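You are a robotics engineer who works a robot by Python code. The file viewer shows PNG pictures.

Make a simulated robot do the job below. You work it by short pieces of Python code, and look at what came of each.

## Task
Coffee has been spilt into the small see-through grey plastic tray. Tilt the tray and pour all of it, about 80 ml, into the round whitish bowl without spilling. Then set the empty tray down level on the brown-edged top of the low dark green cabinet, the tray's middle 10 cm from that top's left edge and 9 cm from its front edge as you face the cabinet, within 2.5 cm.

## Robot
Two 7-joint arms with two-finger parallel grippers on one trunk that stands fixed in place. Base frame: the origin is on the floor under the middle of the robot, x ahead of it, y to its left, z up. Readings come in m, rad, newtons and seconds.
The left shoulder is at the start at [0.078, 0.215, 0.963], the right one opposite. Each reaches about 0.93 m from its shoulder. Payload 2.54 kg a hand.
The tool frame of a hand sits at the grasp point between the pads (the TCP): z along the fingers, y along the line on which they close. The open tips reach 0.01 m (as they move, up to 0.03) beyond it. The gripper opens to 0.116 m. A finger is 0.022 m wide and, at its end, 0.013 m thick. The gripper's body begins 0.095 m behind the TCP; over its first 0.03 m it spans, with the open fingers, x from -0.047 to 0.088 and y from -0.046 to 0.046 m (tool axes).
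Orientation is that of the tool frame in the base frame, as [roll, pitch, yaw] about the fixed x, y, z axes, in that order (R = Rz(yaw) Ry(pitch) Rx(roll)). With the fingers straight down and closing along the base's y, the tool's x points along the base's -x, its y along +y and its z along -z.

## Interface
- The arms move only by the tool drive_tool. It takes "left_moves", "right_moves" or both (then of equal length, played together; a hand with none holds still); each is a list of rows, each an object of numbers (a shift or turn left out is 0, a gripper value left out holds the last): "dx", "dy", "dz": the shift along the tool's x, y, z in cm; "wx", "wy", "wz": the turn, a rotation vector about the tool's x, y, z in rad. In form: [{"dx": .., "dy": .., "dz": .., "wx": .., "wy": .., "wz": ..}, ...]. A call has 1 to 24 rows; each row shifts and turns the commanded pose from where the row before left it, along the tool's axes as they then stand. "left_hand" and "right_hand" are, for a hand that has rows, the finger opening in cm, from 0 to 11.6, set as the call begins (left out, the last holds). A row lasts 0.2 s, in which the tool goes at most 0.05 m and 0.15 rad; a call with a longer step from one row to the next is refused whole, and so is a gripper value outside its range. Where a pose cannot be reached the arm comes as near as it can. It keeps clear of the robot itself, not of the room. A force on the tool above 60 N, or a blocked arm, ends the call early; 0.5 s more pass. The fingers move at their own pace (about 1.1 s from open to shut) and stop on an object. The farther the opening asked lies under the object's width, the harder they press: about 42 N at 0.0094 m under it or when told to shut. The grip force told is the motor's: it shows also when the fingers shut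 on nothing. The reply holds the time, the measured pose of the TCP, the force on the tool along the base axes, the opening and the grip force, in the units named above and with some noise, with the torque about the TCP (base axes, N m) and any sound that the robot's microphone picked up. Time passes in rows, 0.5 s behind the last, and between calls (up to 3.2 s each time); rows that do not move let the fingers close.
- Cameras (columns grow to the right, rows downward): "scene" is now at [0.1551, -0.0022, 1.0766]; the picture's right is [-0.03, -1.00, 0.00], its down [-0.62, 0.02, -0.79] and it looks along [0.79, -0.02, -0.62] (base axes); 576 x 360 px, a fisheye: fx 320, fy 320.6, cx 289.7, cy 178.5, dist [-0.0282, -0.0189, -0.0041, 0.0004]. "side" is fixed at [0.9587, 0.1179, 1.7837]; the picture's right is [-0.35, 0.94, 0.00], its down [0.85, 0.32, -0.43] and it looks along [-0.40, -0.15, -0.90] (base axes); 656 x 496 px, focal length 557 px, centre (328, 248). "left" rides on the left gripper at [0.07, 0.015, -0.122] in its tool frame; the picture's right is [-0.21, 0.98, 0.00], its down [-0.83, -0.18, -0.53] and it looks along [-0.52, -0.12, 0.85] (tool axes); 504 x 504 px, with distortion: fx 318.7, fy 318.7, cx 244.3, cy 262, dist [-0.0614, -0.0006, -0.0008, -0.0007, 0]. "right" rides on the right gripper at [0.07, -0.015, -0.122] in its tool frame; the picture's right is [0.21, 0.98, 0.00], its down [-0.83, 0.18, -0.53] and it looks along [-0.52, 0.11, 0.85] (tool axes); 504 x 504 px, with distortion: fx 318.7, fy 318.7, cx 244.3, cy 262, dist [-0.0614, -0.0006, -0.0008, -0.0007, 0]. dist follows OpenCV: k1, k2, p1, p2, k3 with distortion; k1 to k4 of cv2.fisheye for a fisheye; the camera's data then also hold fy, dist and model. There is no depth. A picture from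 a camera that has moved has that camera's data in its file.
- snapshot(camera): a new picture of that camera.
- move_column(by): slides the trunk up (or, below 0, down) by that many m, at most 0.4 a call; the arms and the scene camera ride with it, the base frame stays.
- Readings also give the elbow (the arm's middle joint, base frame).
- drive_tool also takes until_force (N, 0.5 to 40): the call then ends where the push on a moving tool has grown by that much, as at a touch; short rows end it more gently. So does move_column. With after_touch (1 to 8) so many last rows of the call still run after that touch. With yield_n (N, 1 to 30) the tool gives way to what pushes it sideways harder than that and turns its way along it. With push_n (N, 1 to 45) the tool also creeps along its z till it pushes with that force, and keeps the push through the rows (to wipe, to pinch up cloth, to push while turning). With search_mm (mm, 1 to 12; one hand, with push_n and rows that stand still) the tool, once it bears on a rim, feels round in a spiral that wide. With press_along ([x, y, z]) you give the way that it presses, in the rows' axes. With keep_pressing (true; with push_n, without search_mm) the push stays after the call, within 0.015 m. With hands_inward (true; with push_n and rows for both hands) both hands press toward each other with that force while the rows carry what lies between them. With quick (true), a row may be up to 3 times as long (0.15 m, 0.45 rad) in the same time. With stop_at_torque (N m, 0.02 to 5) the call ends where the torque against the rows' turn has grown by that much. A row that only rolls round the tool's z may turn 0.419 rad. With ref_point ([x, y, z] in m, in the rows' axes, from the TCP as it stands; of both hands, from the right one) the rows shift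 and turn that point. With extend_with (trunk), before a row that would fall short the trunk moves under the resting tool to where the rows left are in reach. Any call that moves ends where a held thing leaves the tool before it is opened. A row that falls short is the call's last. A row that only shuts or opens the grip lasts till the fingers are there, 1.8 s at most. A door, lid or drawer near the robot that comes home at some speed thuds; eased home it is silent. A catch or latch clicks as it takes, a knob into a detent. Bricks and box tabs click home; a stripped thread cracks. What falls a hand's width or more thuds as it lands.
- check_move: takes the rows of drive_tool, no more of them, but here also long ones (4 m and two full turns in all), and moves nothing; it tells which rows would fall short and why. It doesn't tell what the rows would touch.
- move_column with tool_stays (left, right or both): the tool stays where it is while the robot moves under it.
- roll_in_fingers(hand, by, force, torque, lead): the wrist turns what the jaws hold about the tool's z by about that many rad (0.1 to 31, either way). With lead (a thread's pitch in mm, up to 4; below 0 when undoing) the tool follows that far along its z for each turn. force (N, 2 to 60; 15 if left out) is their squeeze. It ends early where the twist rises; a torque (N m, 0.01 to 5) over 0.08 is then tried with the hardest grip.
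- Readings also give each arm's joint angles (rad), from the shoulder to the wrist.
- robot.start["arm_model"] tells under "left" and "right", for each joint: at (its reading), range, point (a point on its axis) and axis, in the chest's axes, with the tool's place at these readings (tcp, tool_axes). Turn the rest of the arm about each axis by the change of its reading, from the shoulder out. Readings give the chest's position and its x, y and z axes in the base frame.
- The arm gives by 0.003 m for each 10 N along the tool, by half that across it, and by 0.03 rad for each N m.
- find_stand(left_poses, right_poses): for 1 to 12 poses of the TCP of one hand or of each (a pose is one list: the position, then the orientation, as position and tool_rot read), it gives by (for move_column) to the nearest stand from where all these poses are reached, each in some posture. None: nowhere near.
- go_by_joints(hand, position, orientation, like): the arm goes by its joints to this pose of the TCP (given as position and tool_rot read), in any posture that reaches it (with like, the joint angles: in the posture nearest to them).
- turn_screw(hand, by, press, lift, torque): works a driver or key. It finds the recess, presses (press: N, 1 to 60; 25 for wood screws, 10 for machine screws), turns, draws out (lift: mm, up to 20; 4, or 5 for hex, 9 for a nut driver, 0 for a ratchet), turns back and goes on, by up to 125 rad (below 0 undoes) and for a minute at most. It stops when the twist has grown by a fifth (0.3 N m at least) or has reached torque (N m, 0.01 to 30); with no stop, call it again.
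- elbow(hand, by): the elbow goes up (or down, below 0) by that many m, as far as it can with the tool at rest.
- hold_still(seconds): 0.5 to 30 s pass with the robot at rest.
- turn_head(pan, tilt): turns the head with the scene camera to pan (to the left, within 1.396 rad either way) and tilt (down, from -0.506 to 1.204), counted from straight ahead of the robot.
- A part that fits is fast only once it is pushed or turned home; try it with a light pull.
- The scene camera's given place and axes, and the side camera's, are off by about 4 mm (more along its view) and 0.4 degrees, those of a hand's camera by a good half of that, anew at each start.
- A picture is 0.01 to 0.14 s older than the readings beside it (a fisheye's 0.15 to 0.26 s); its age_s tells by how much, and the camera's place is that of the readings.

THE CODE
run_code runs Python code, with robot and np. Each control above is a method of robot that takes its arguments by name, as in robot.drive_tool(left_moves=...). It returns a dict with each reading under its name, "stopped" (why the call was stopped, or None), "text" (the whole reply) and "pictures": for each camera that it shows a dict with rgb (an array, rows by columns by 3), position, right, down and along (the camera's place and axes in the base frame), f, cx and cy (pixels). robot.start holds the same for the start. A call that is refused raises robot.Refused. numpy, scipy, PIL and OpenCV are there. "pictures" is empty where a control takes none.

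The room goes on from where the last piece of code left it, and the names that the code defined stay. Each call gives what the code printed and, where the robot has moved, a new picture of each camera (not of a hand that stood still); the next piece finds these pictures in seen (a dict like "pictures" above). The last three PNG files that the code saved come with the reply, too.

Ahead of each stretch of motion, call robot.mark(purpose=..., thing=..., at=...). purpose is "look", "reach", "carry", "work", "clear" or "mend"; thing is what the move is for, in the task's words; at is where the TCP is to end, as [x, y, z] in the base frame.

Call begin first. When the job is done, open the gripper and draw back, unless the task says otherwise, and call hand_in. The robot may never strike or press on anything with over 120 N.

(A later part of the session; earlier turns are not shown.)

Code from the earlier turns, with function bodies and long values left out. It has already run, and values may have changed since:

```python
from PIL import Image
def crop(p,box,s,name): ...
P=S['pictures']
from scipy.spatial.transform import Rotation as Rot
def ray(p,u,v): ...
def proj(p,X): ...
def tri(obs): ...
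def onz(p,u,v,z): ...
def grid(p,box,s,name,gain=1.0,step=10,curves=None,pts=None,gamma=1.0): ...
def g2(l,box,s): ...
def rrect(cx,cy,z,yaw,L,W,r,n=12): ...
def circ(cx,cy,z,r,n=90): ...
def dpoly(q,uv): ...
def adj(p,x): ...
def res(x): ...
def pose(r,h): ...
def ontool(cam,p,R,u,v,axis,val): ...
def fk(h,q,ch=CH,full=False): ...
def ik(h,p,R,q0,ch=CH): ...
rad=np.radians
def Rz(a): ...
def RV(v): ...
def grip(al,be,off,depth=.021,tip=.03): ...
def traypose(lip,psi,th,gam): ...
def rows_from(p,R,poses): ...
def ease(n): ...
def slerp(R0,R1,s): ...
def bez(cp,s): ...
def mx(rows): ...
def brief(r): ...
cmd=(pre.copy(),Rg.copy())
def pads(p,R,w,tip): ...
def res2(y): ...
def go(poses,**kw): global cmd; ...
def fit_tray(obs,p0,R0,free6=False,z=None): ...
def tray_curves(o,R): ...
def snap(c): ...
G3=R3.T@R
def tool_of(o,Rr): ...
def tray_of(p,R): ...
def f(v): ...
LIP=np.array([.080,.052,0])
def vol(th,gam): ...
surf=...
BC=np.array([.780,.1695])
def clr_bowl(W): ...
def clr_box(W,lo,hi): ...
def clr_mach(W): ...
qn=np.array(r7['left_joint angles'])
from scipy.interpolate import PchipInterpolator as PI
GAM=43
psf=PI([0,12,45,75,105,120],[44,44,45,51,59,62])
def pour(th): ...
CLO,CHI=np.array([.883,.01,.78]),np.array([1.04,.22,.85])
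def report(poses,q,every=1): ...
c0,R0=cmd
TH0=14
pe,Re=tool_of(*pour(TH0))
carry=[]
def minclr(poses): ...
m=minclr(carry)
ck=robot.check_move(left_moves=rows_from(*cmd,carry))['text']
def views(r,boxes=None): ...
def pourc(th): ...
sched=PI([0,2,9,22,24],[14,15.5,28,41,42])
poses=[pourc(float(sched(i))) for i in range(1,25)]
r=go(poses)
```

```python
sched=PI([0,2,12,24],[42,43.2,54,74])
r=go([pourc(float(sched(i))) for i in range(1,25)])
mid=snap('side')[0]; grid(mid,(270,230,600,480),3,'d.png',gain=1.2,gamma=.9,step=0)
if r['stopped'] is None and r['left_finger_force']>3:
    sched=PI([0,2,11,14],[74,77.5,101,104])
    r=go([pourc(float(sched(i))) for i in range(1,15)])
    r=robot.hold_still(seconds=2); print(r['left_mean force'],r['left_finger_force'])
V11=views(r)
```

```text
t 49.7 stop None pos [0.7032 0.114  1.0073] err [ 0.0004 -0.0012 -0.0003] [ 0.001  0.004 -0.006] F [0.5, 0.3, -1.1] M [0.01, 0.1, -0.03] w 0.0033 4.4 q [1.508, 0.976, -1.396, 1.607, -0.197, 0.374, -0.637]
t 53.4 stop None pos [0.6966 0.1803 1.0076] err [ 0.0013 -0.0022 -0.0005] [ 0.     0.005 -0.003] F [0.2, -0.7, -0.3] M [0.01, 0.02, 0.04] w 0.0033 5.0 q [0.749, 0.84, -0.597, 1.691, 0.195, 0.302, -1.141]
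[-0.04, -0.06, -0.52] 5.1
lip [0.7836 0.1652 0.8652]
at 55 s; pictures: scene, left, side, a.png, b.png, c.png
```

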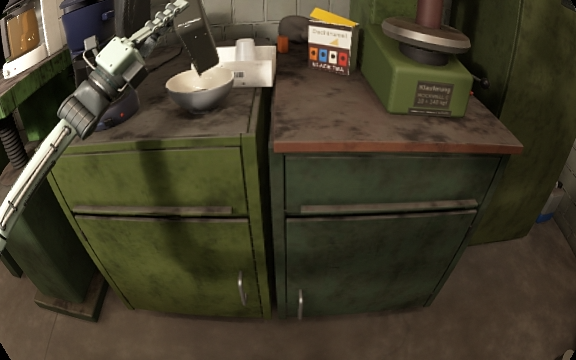

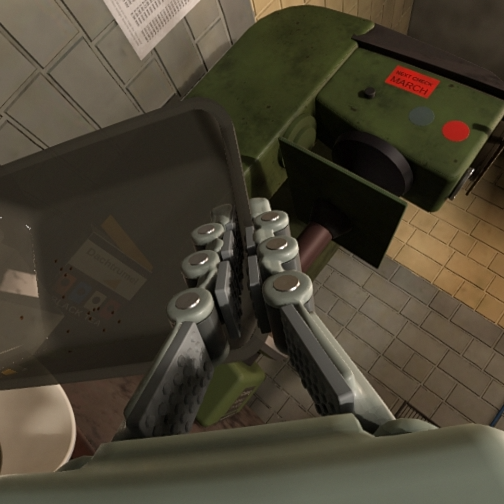

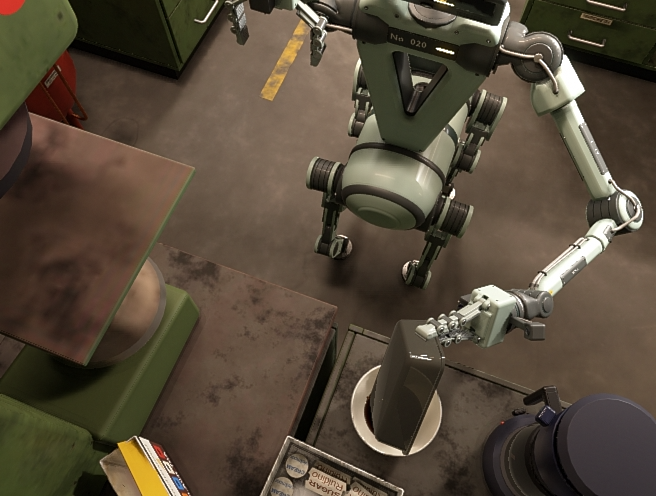

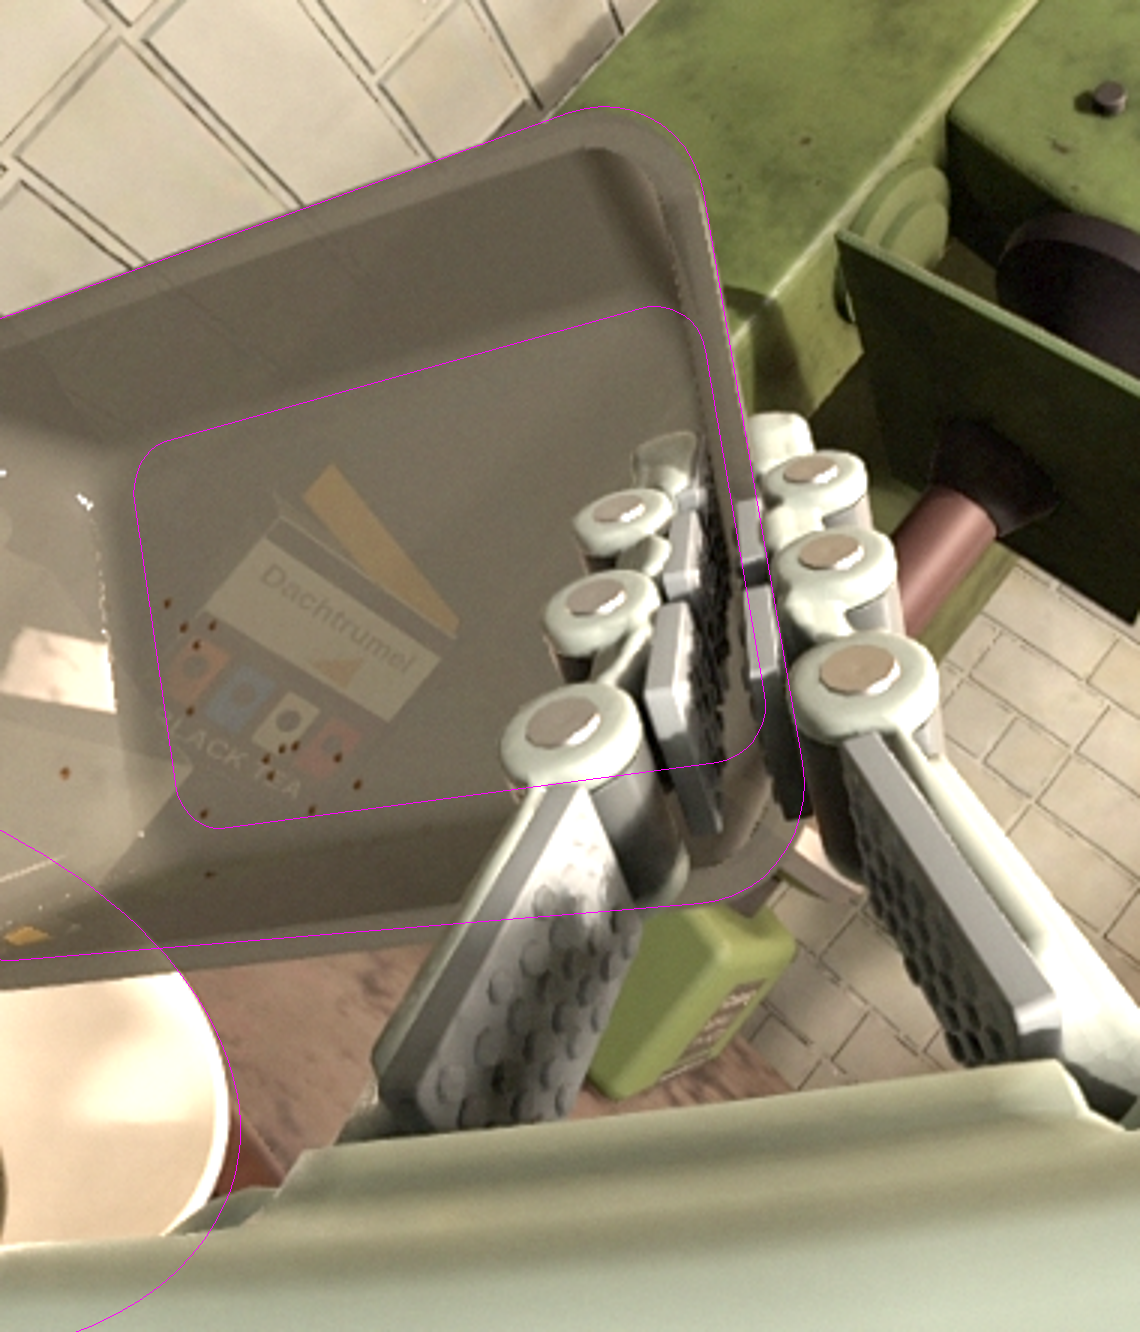

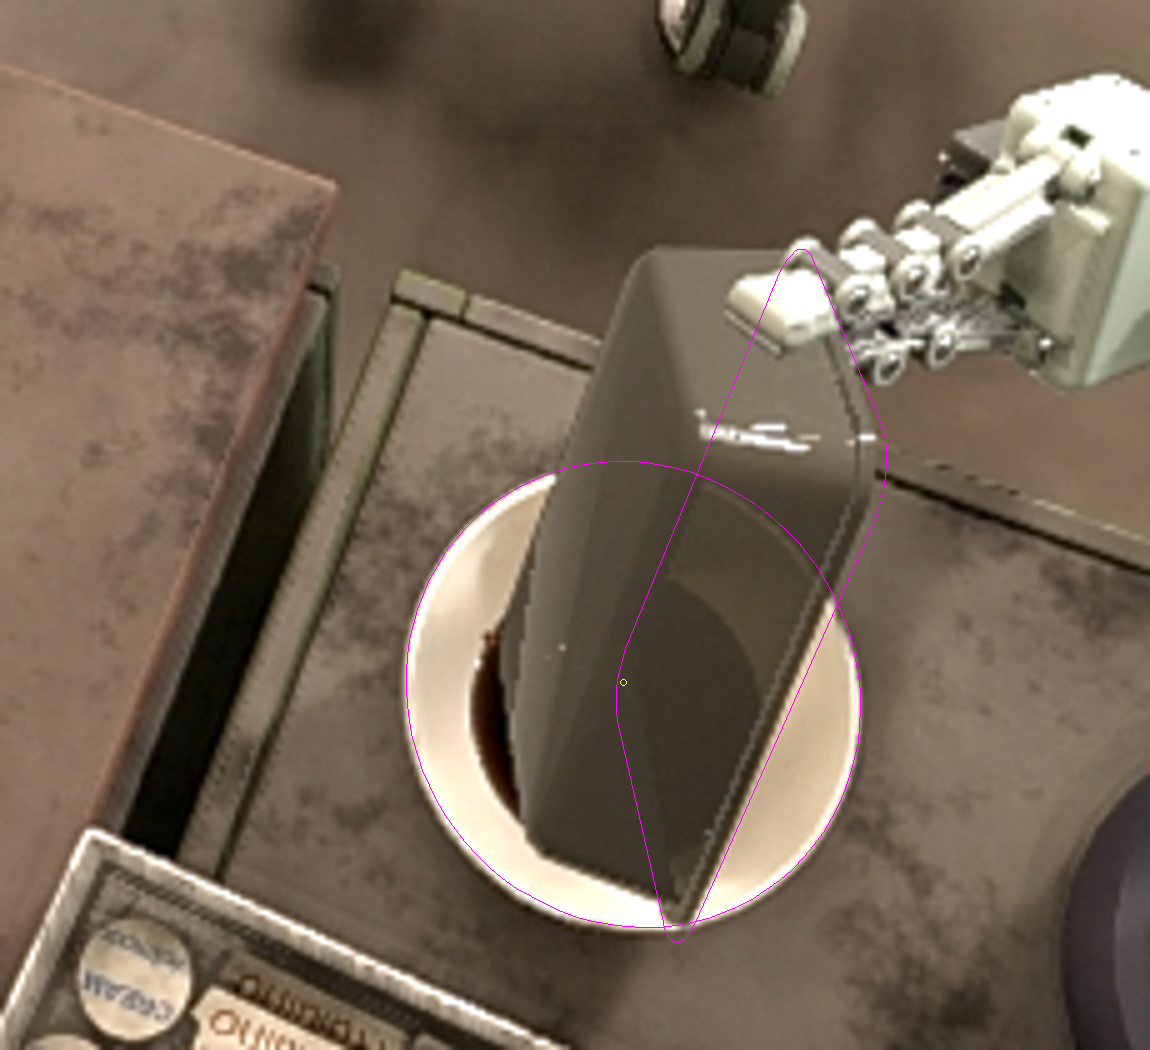

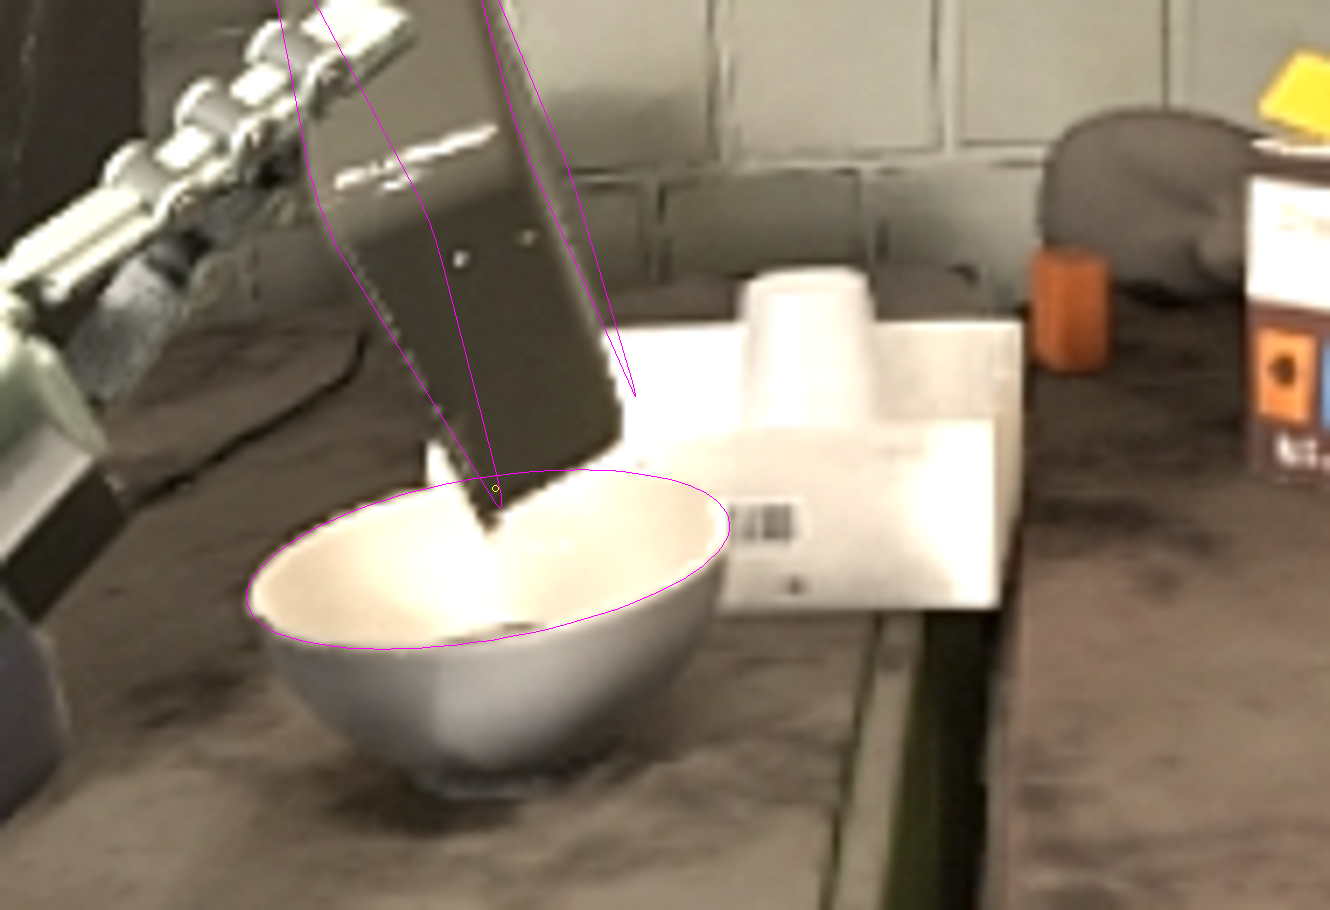

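```python
ZT=.780
TGT=np.array([.627+.09,.011-.10,ZT+.050]); YAW=4
c0,R0=cmd; oa,Ra=tray_of(c0,R0); lip0=oa+Ra@LIP
lip1=TGT+[0,0,.025]+Rz(rad(YAW))@LIP
back=[]
for s in ease(24):
    lip=bez([lip0,lip0+[0,-.01,.06],[.785,.06,.935],lip1],s)
    th=104*(1-s)**1.25; psi=float(psf(104))+(YAW-float(psf(104)))*s
    back.append(tool_of(*traypose(lip,rad(psi),rad(th),rad(GAM))))
q=report(back,np.array(r['left_joint angles']),2); m=minclr(back); print(m,mx(rows_from(*cmd,back)))
print(robot.check_move(left_moves=rows_from(*cmd,back))['text'])
```

```text
0 [0.696 0.181 1.009] [ 0.76  0.85 -0.6   1.69  0.19  0.3  -1.12] 0.0 tilt 103 bowl 0.045 carton 0.072 mach 0.047 zmin 0.859
2 [0.698 0.172 1.017] [ 0.89  0.9  -0.73  1.68  0.14  0.31 -1.03] 0.0 tilt 99 bowl 0.045 carton 0.076 mach 0.051 zmin 0.864
4 [0.701 0.152 1.029] [ 1.14  0.96 -0.98  1.64  0.02  0.35 -0.84] 0.0 tilt 91 bowl 0.046 carton 0.083 mach 0.053 zmin 0.875
6 [0.701 0.121 1.038] [ 1.44  0.96 -1.26  1.57 -0.19  0.44 -0.6 ] 0.0 tilt 79 bowl 0.046 carton 0.091 mach 0.069 zmin 0.887
8 [0.696 0.081 1.037] [ 1.67  0.88 -1.45  1.49 -0.4   0.59 -0.43] 0.0 tilt 66 bowl 0.045 carton 0.098 mach 0.083 zmin 0.892
10 [0.684 0.038 1.024] [ 1.8   0.76 -1.55  1.41 -0.57  0.75 -0.36] 0.0 tilt 51 bowl 0.047 carton 0.096 mach 0.089 zmin 0.887
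12 [ 0.669 -0.001  0.997] [ 1.87  0.65 -1.61  1.38 -0.7   0.88 -0.37] 0.0 tilt 37 bowl 0.054 carton 0.091 mach 0.124 zmin 0.877
14 [ 0.654 -0.032  0.961] [ 1.9   0.55 -1.65  1.37 -0.83  0.95 -0.42] 0.0 tilt 24 bowl 0.065 carton 0.092 mach 0.166 zmin 0.862
16 [ 0.643 -0.054  0.923] [ 1.9   0.48 -1.69  1.39 -0.94  0.98 -0.47] 0.0 tilt 14 bowl 0.078 carton 0.09 mach 0.199 zmin 0.845
18 [ 0.637 -0.068  0.89 ] [ 1.88  0.42 -1.72  1.41 -1.03  0.98 -0.51] 0.0 tilt 6 bowl 0.095 carton 0.088 mach 0.225 zmin 0.828
20 [ 0.634 -0.077  0.865] [ 1.86  0.39 -1.73  1.41 -1.09  0.98 -0.55] 0.0 tilt 2 bowl 0.11 carton 0.088 mach 0.24 zmin 0.814
22 [ 0.633 -0.081  0.854] [ 1.84  0.38 -1.72  1.41 -1.13  0.98 -0.57] 0.0 tilt 0 bowl 0.118 carton 0.09 mach 0.247 zmin 0.806
23 [ 0.633 -0.082  0.852] [ 1.83  0.38 -1.72  1.41 -1.14  0.98 -0.58] 0.0 tilt 0 bowl 0.119 carton 0.09 mach 0.247 zmin 0.805
[0.0447 0.0721] (np.float64(2.5150881794789246), np.float64(0.14185843051377153))
every row is in reach
at 55 s; pictures: scene, side
```

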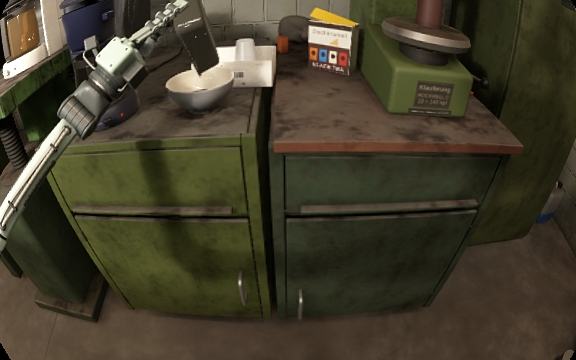

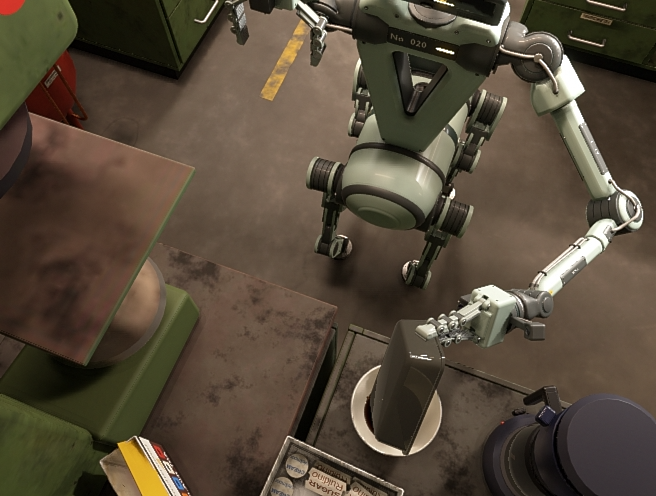

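```python
pfin,Rfin=tool_of(TGT,Rz(rad(YAW)))
robot.mark(purpose='carry',thing='empty grey plastic tray, to the dark green cabinet top',at=[float(v) for v in pfin])
r=go(back)
p,R=pose(r,'left'); o,Rr=tray_of(p,R); print(o)
edge=np.array([[.627,y,ZT] for y in np.linspace(-.25,.011,15)]+[[x,.011,ZT] for x in np.linspace(.627,.85,15)])
cv=tray_curves(o,Rr)+[edge]
a,_=snap('left'); b,_=snap('side'); c,_=snap('scene')
grid(a,(0,0,380,440),3,'a.png',gain=2.0,gamma=.8,step=0,curves=cv)
grid(b,(190,240,460,470),5,'b.png',gain=1.5,gamma=.85,step=0,curves=cv[:1]+cv[2:])
grid(c,(255,40,395,165),9,'c.png',gain=1.5,gamma=.85,step=0,curves=cv)
```

```text
t 61.2 stop None pos [ 0.6337 -0.0817  0.8524] err [ 0.0005 -0.      0.0001] [-0.002 -0.001  0.001] F [0.2, -0.1, -0.4] M [0.01, 0.02, 0.01] w 0.0033 5.1 q [1.972, 0.34, -1.943, 1.414, -0.916, 0.846, -0.668]
[ 0.7175 -0.0889  0.8552]
at 61 s; pictures: scene, left, side, a.png, b.png, c.png
```

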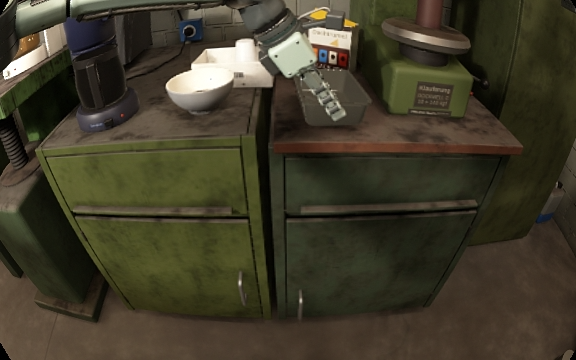

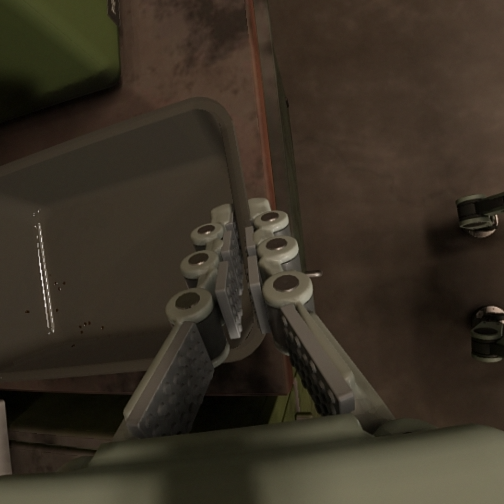

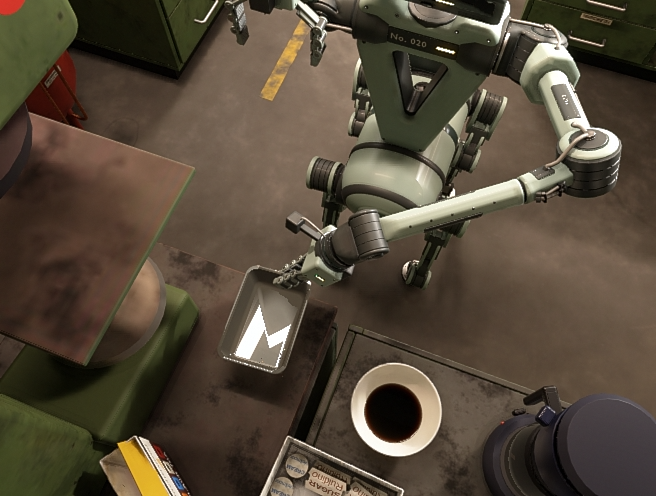

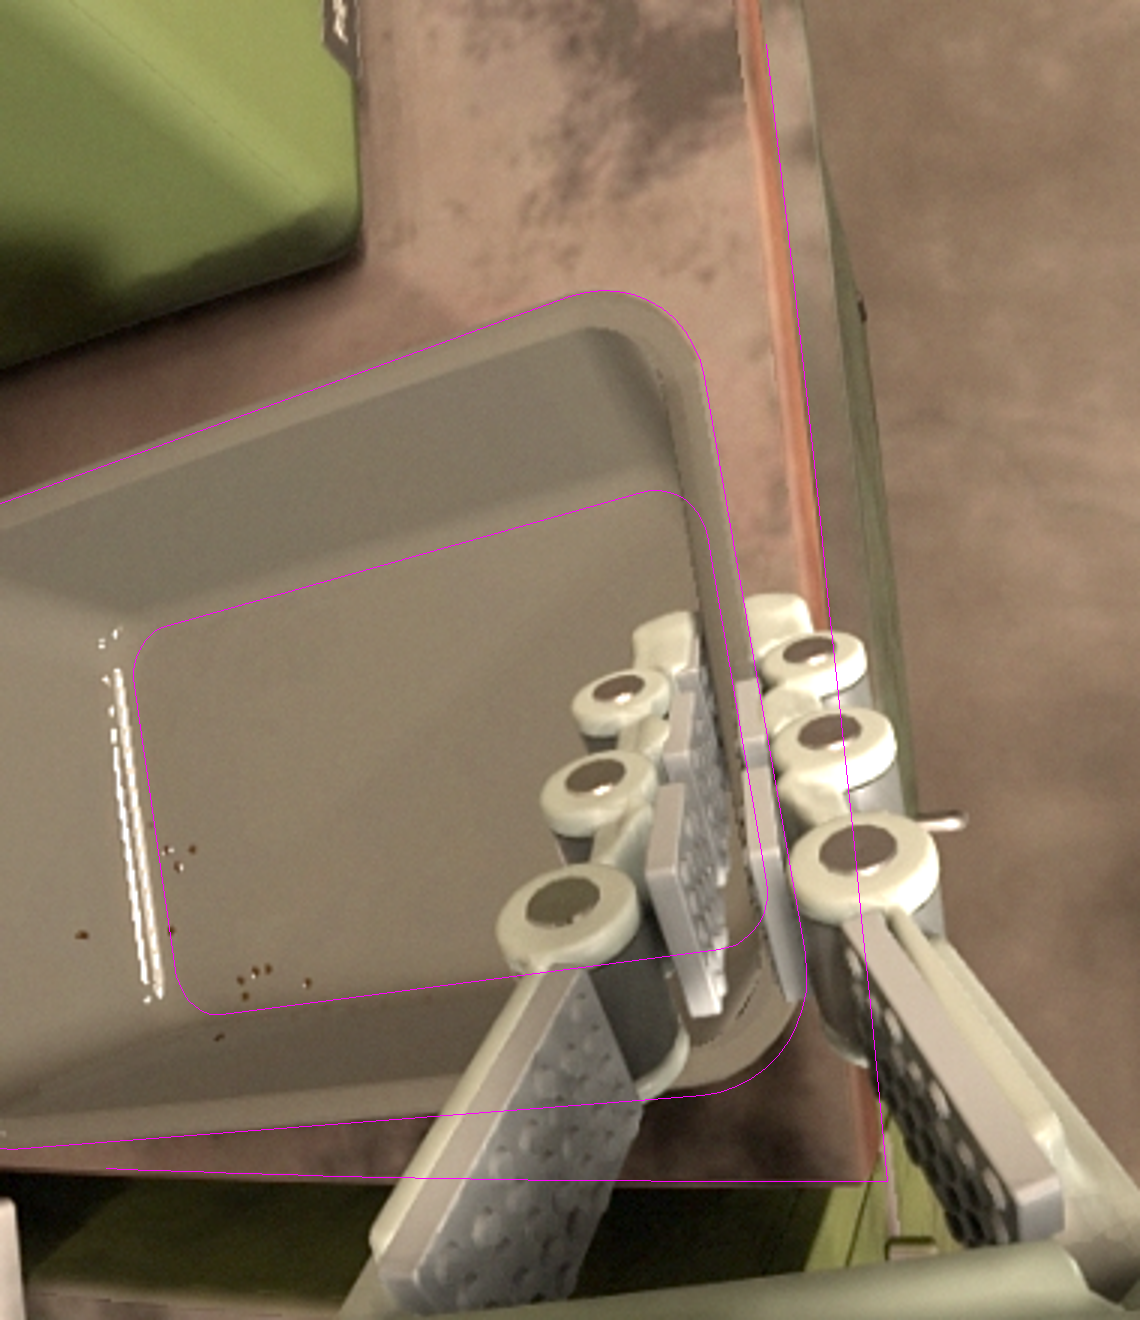

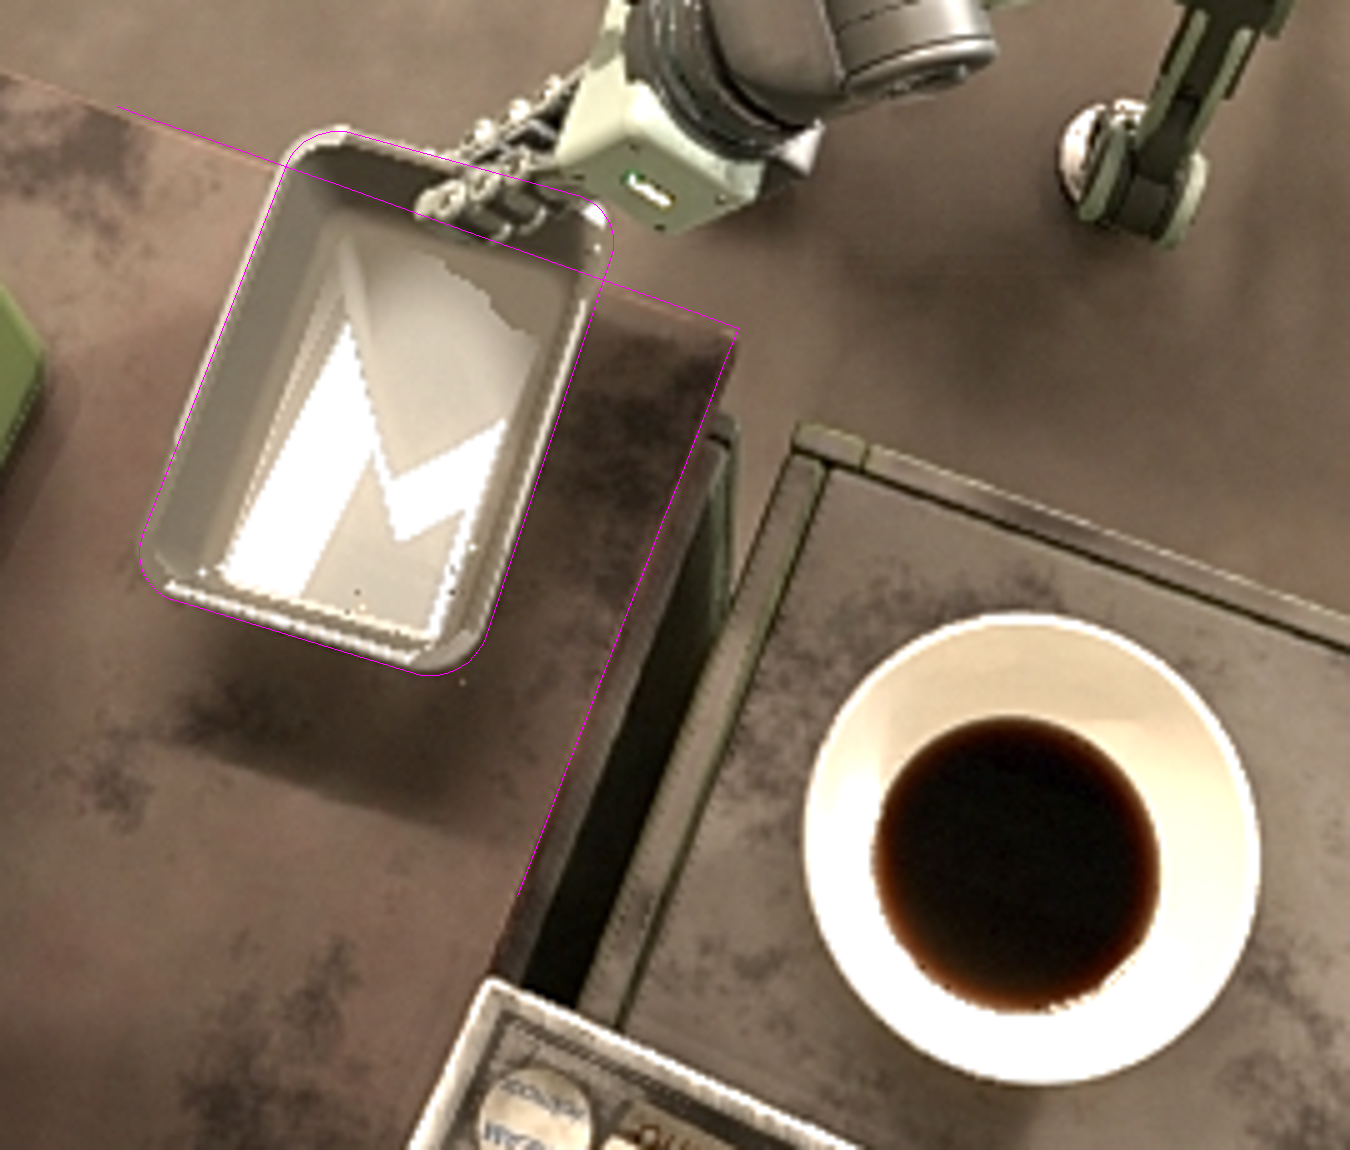

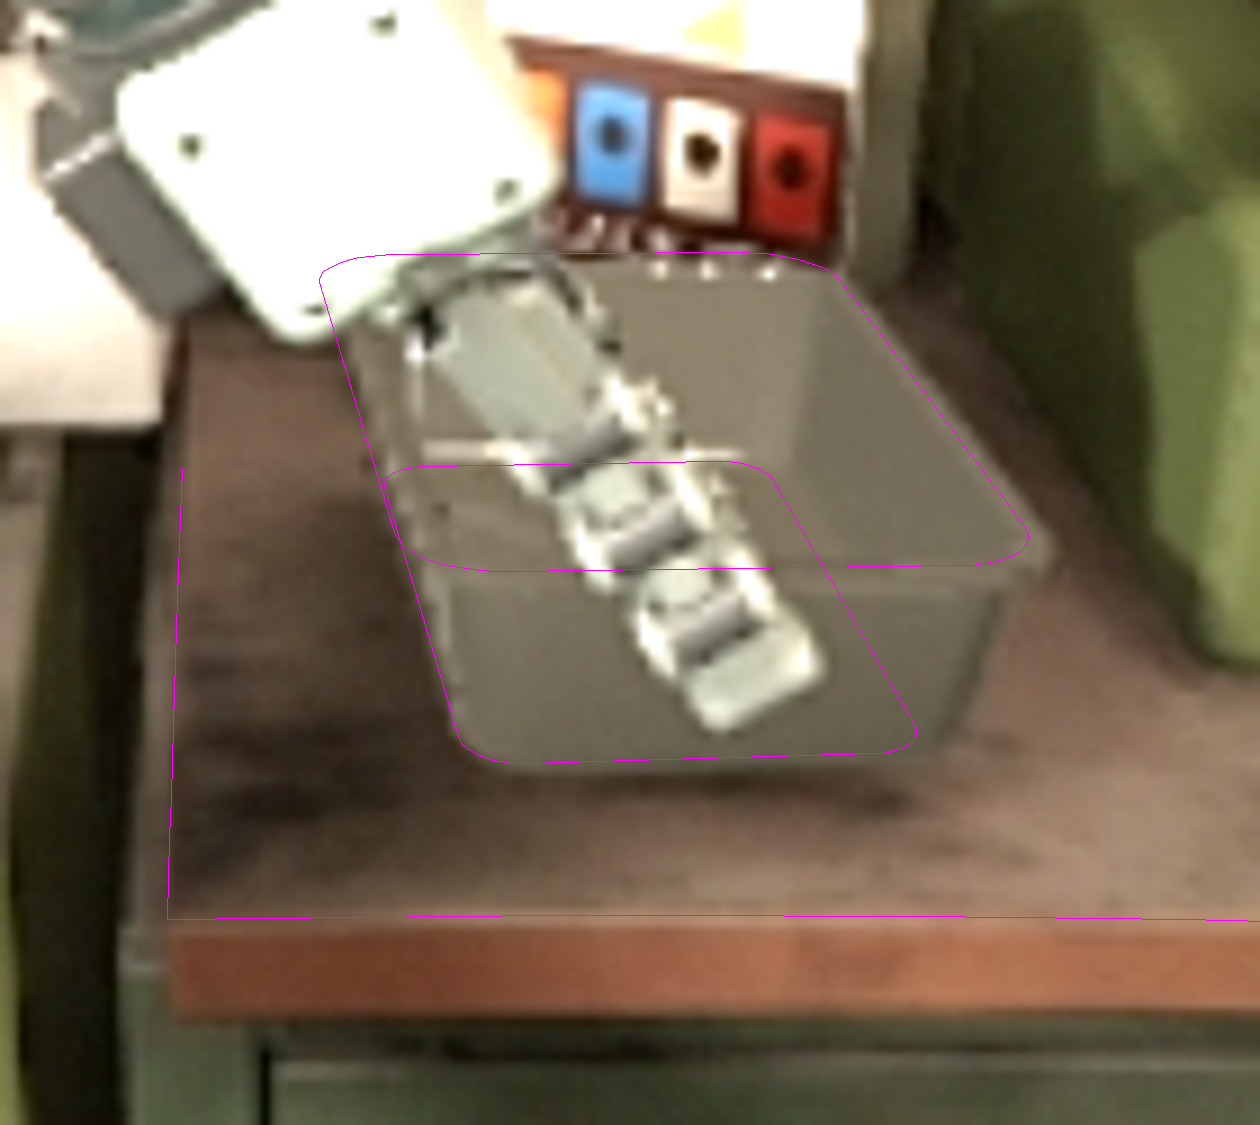

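```python
c0,R0=cmd
pend=np.array([c0[0]+.002,c0[1],.8245])
r=go([(c0+(pend-c0)*s,R0) for s in [.1,.27,.45,.62,.76,.86,.92,.96,1]],until_force=2.0)
r2=robot.hold_still(seconds=.5); print(r2['left_mean force'],r2['left_position'],r2['left_gripper_width'],r2['left_finger_force'])
```

```text
t 63.5 stop stopped in row 9 (left hand): the force on the tool changed by as much as was asked; the commanded pose now lies on the row's line, as far along as the tool got pos [ 0.6356 -0.0829  0.8275] err [0. 0. 0.] [0. 0. 0.] F [-0.2, 0.0, 0.3] M [-0.06, 0.0, 0.0] w 0.0033 4.7 q [1.932, 0.34, -1.955, 1.419, -0.942, 0.81, -0.674]
["stopped in row 9 (left hand): the force on the tool changed by as much as was asked; the commanded pose now lies on the row's line, as far along as the tool got"]
[-0.18, 0.38, 0.08] [0.6356, -0.0829, 0.8275] 0.0033 4.9
at 64 s; pictures: scene, left, side
```

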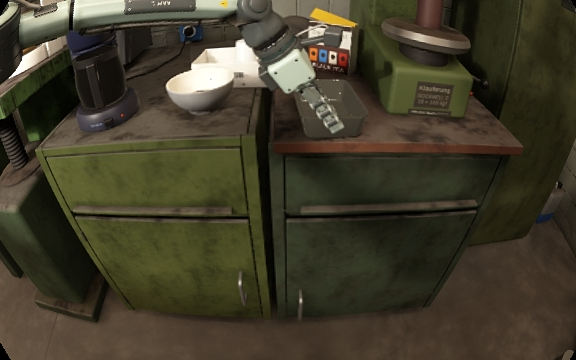

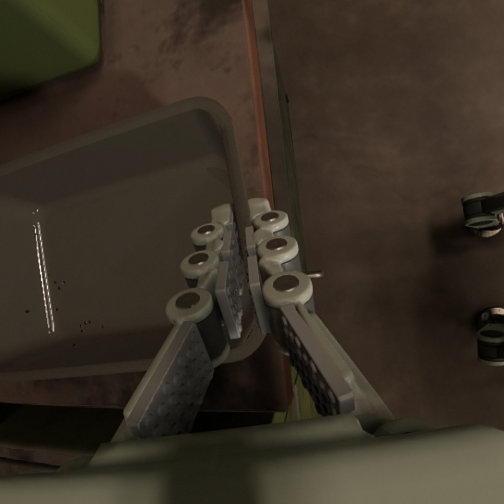

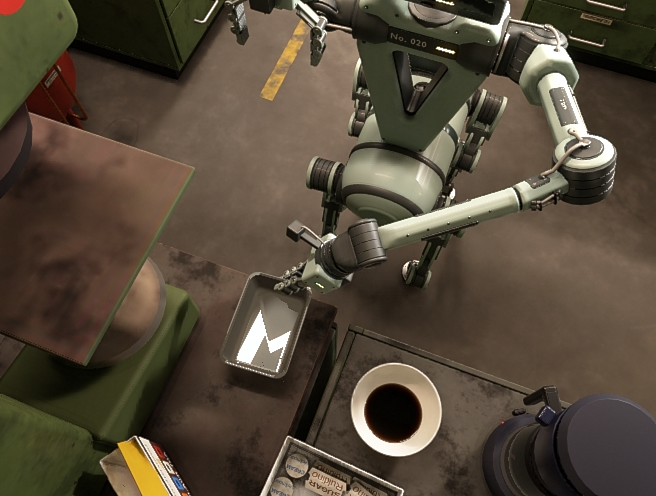

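```python
c0,R0=cmd
pclear=c0+np.array([-.10,.05,.14])
robot.mark(purpose='clear',thing='grey plastic tray',at=[float(v) for v in pclear])
r=go([cmd]*2,left_hand=4.0)
if r['left_gripper_width']>.03:
    r=go([(bez([c0,c0+[-.004,.005,.07],c0+[-.015,.02,.12],pclear],s),R0) for s in ease(12)])
a,_=snap('left'); b,_=snap('side'); c,_=snap('scene')
of,Rf=TGT+[.002,0,0],Rz(rad(YAW))
grid(b,(190,240,460,470),5,'b.png',gain=1.5,gamma=.85,step=0)
grid(c,(255,40,395,165),9,'c.png',gain=1.5,gamma=.85,step=0)
grid(a,(0,0,380,440),3,'a.png',gain=2.0,gamma=.8,step=0)
```

```text
t 65.0 stop None pos [ 0.6356 -0.0829  0.8275] err [0. 0. 0.] [0. 0. 0.] F [-0.1, 0.0, 0.0] M [-0.01, 0.02, -0.01] w 0.04 0.2 q [1.932, 0.34, -1.955, 1.419, -0.942, 0.81, -0.674]
t 68.0 stop None pos [ 0.5378 -0.0309  0.9673] err [ 0.0022  0.002  -0.0002] [0. 0. 0.] F [-0.2, 0.5, -0.9] M [0.03, -0.03, 0.01] w 0.04 0.0 q [2.231, 0.574, -1.864, 1.73, -0.874, 0.983, -0.501]
at 68 s; pictures: scene, left, side, b.png, c.png, a.png
```

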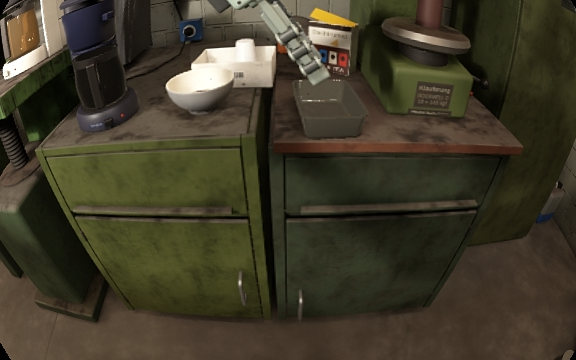

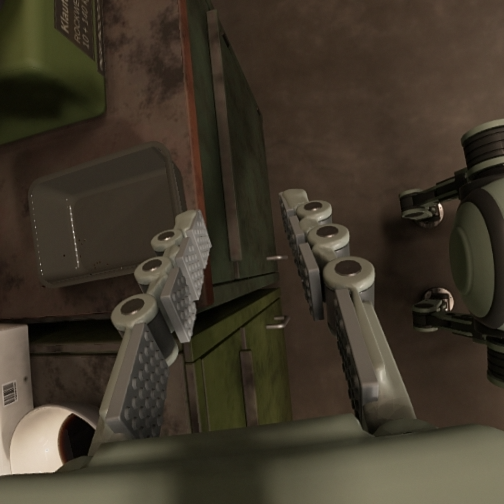

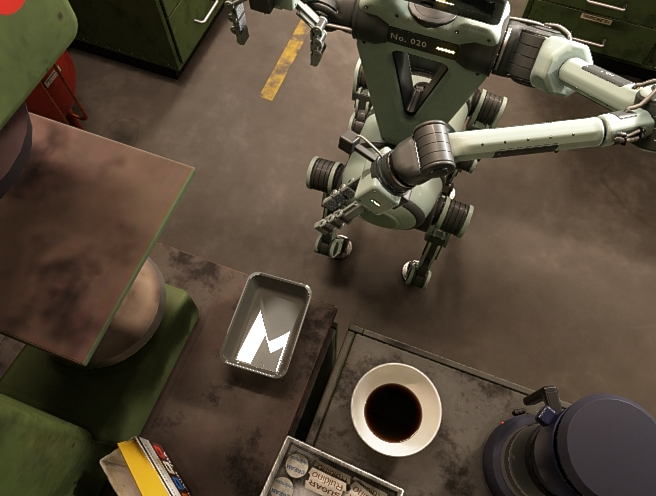

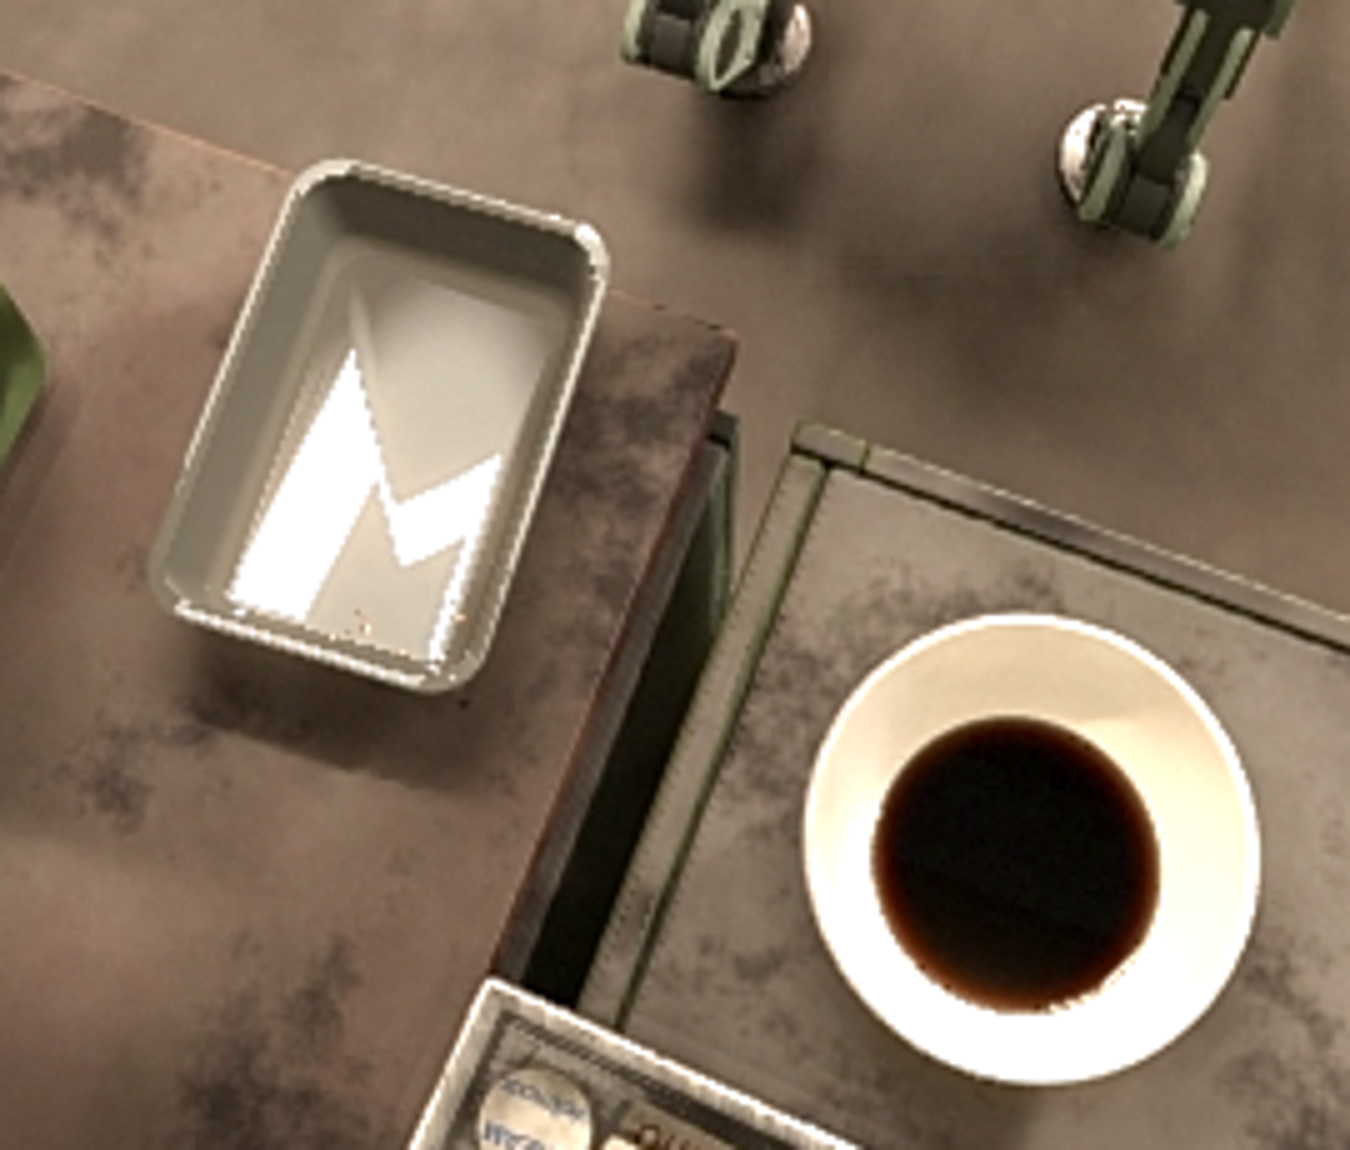

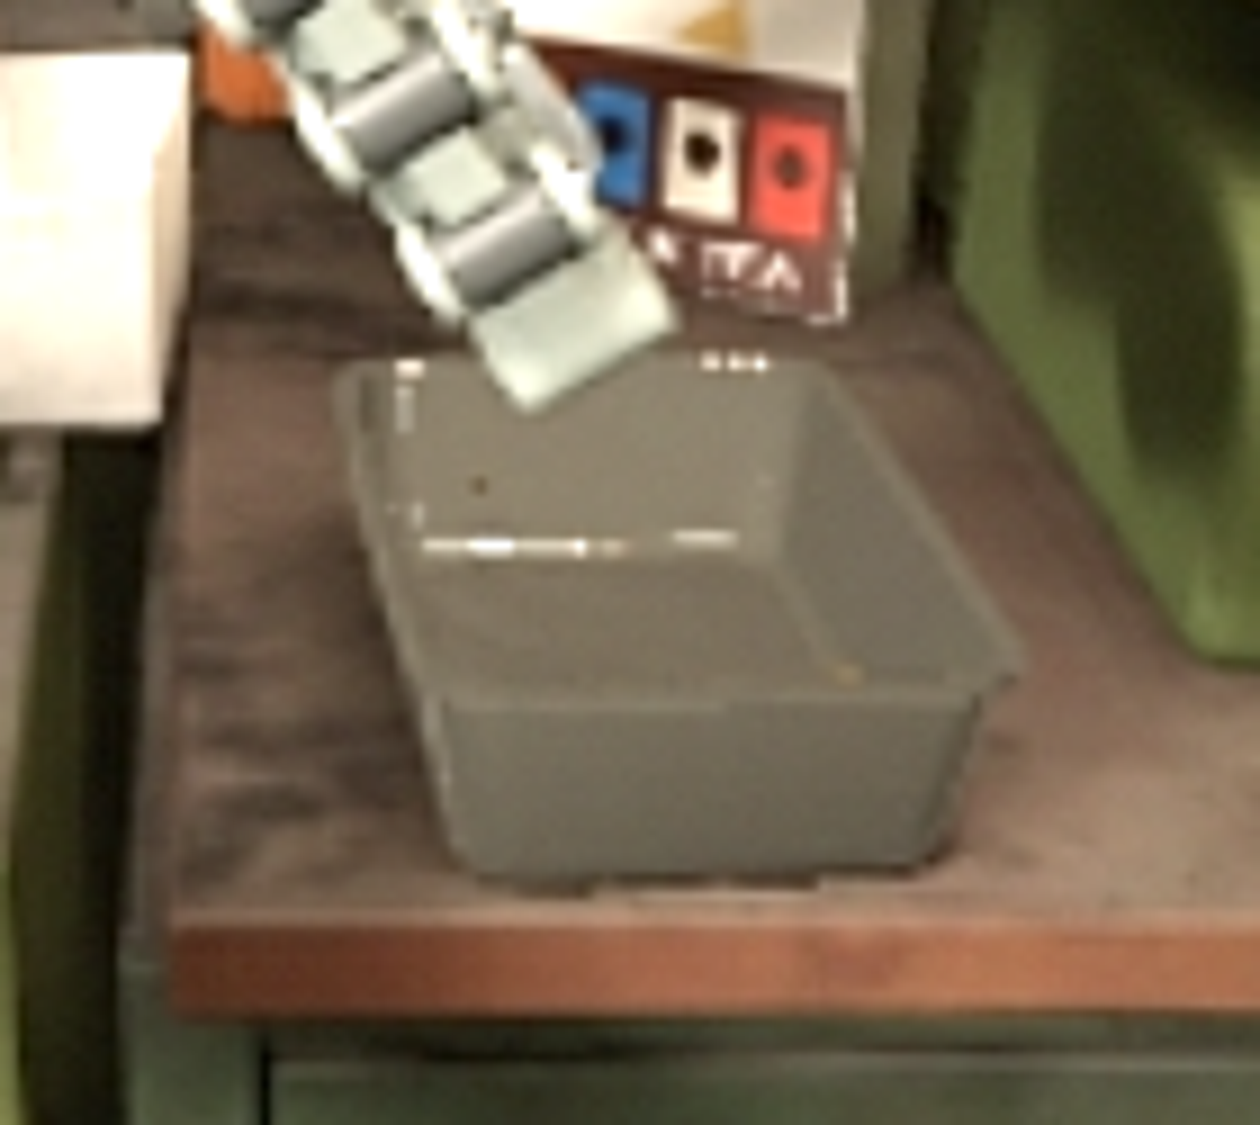

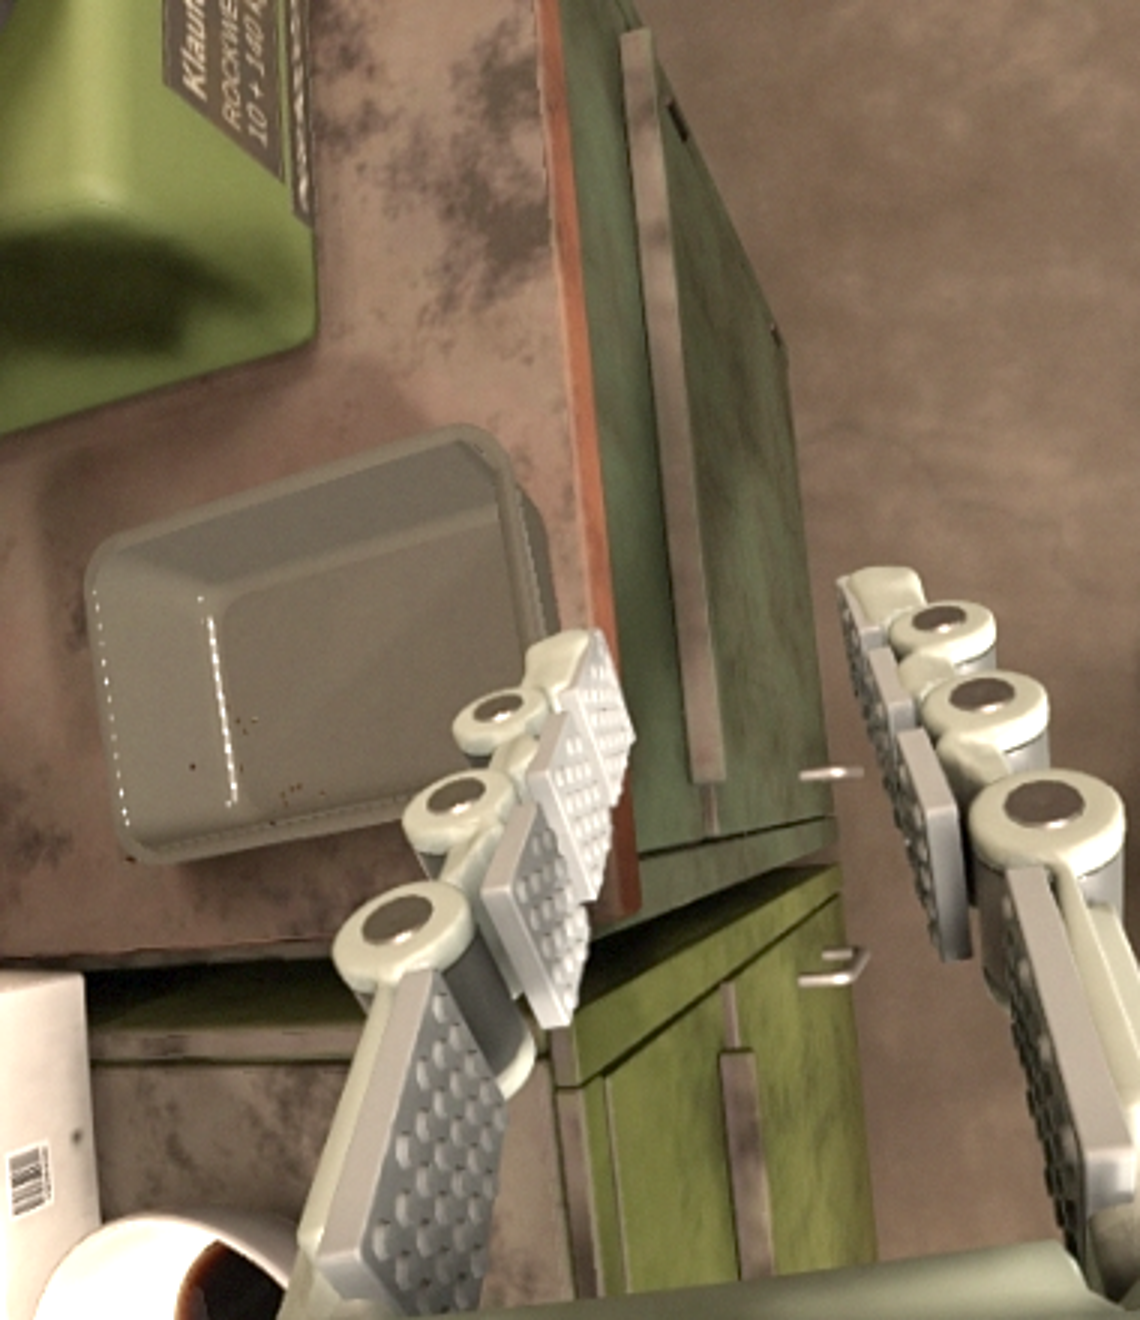

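```python
obs=[(b,g2([(345,158),(460,188),(580,219),(605,245),(610,280),(550,470),(485,660),(440,695),(300,655),(175,618),(148,572),(215,380),(290,190),(310,168)],(190,240),5)),
     (a,g2([(84,580),(110,538),(280,480),(450,422),(490,437),(100,720),(120,840),(160,866),(300,842)],(0,0),3)),
     (c,g2([(332,385),(360,360),(810,358),(920,510),(1026,650)],(255,40),9))]
of,Rf=fit_tray(obs,TGT.copy(),Rz(rad(YAW)),True); print(of,Rot.from_matrix(Rf).as_euler('xyz',degrees=True))
for nm,cam,uv in [('side',b,g2([(738,331)],(190,240),5)[0]),('scene',c,g2([(170,922)],(255,40),9)[0])]:
    k=onz(cam,*uv,.779); print(nm,'from front',round(of[0]-k[0],4),'from left',round(k[1]-of[1],4))
print('hand cam front edge x',onz(a,*g2([(570,370)],(0,0),3)[0],.779)[0],'left edge y',onz(a,*g2([(200,952)],(0,0),3)[0],.779)[1])
im=Image.new('RGB',(1312,992)); 
for i,w in enumerate((P['side'],b)): im.paste(Image.fromarray(w['rgb']).crop((0,248,656,496)).resize((1312,496),Image.BICUBIC),(0,496*i))
im.save('a.png')
```

```text
rms 0.56
[ 0.7192 -0.0899  0.8318] [-0.3774  0.764   4.0839]
side from front 0.0913 from left 0.101
scene from front 0.0918 from left 0.1004
hand cam front edge x 0.6308761076769049 left edge y 0.013706671667479894
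at 68 s; pictures: a.png
```

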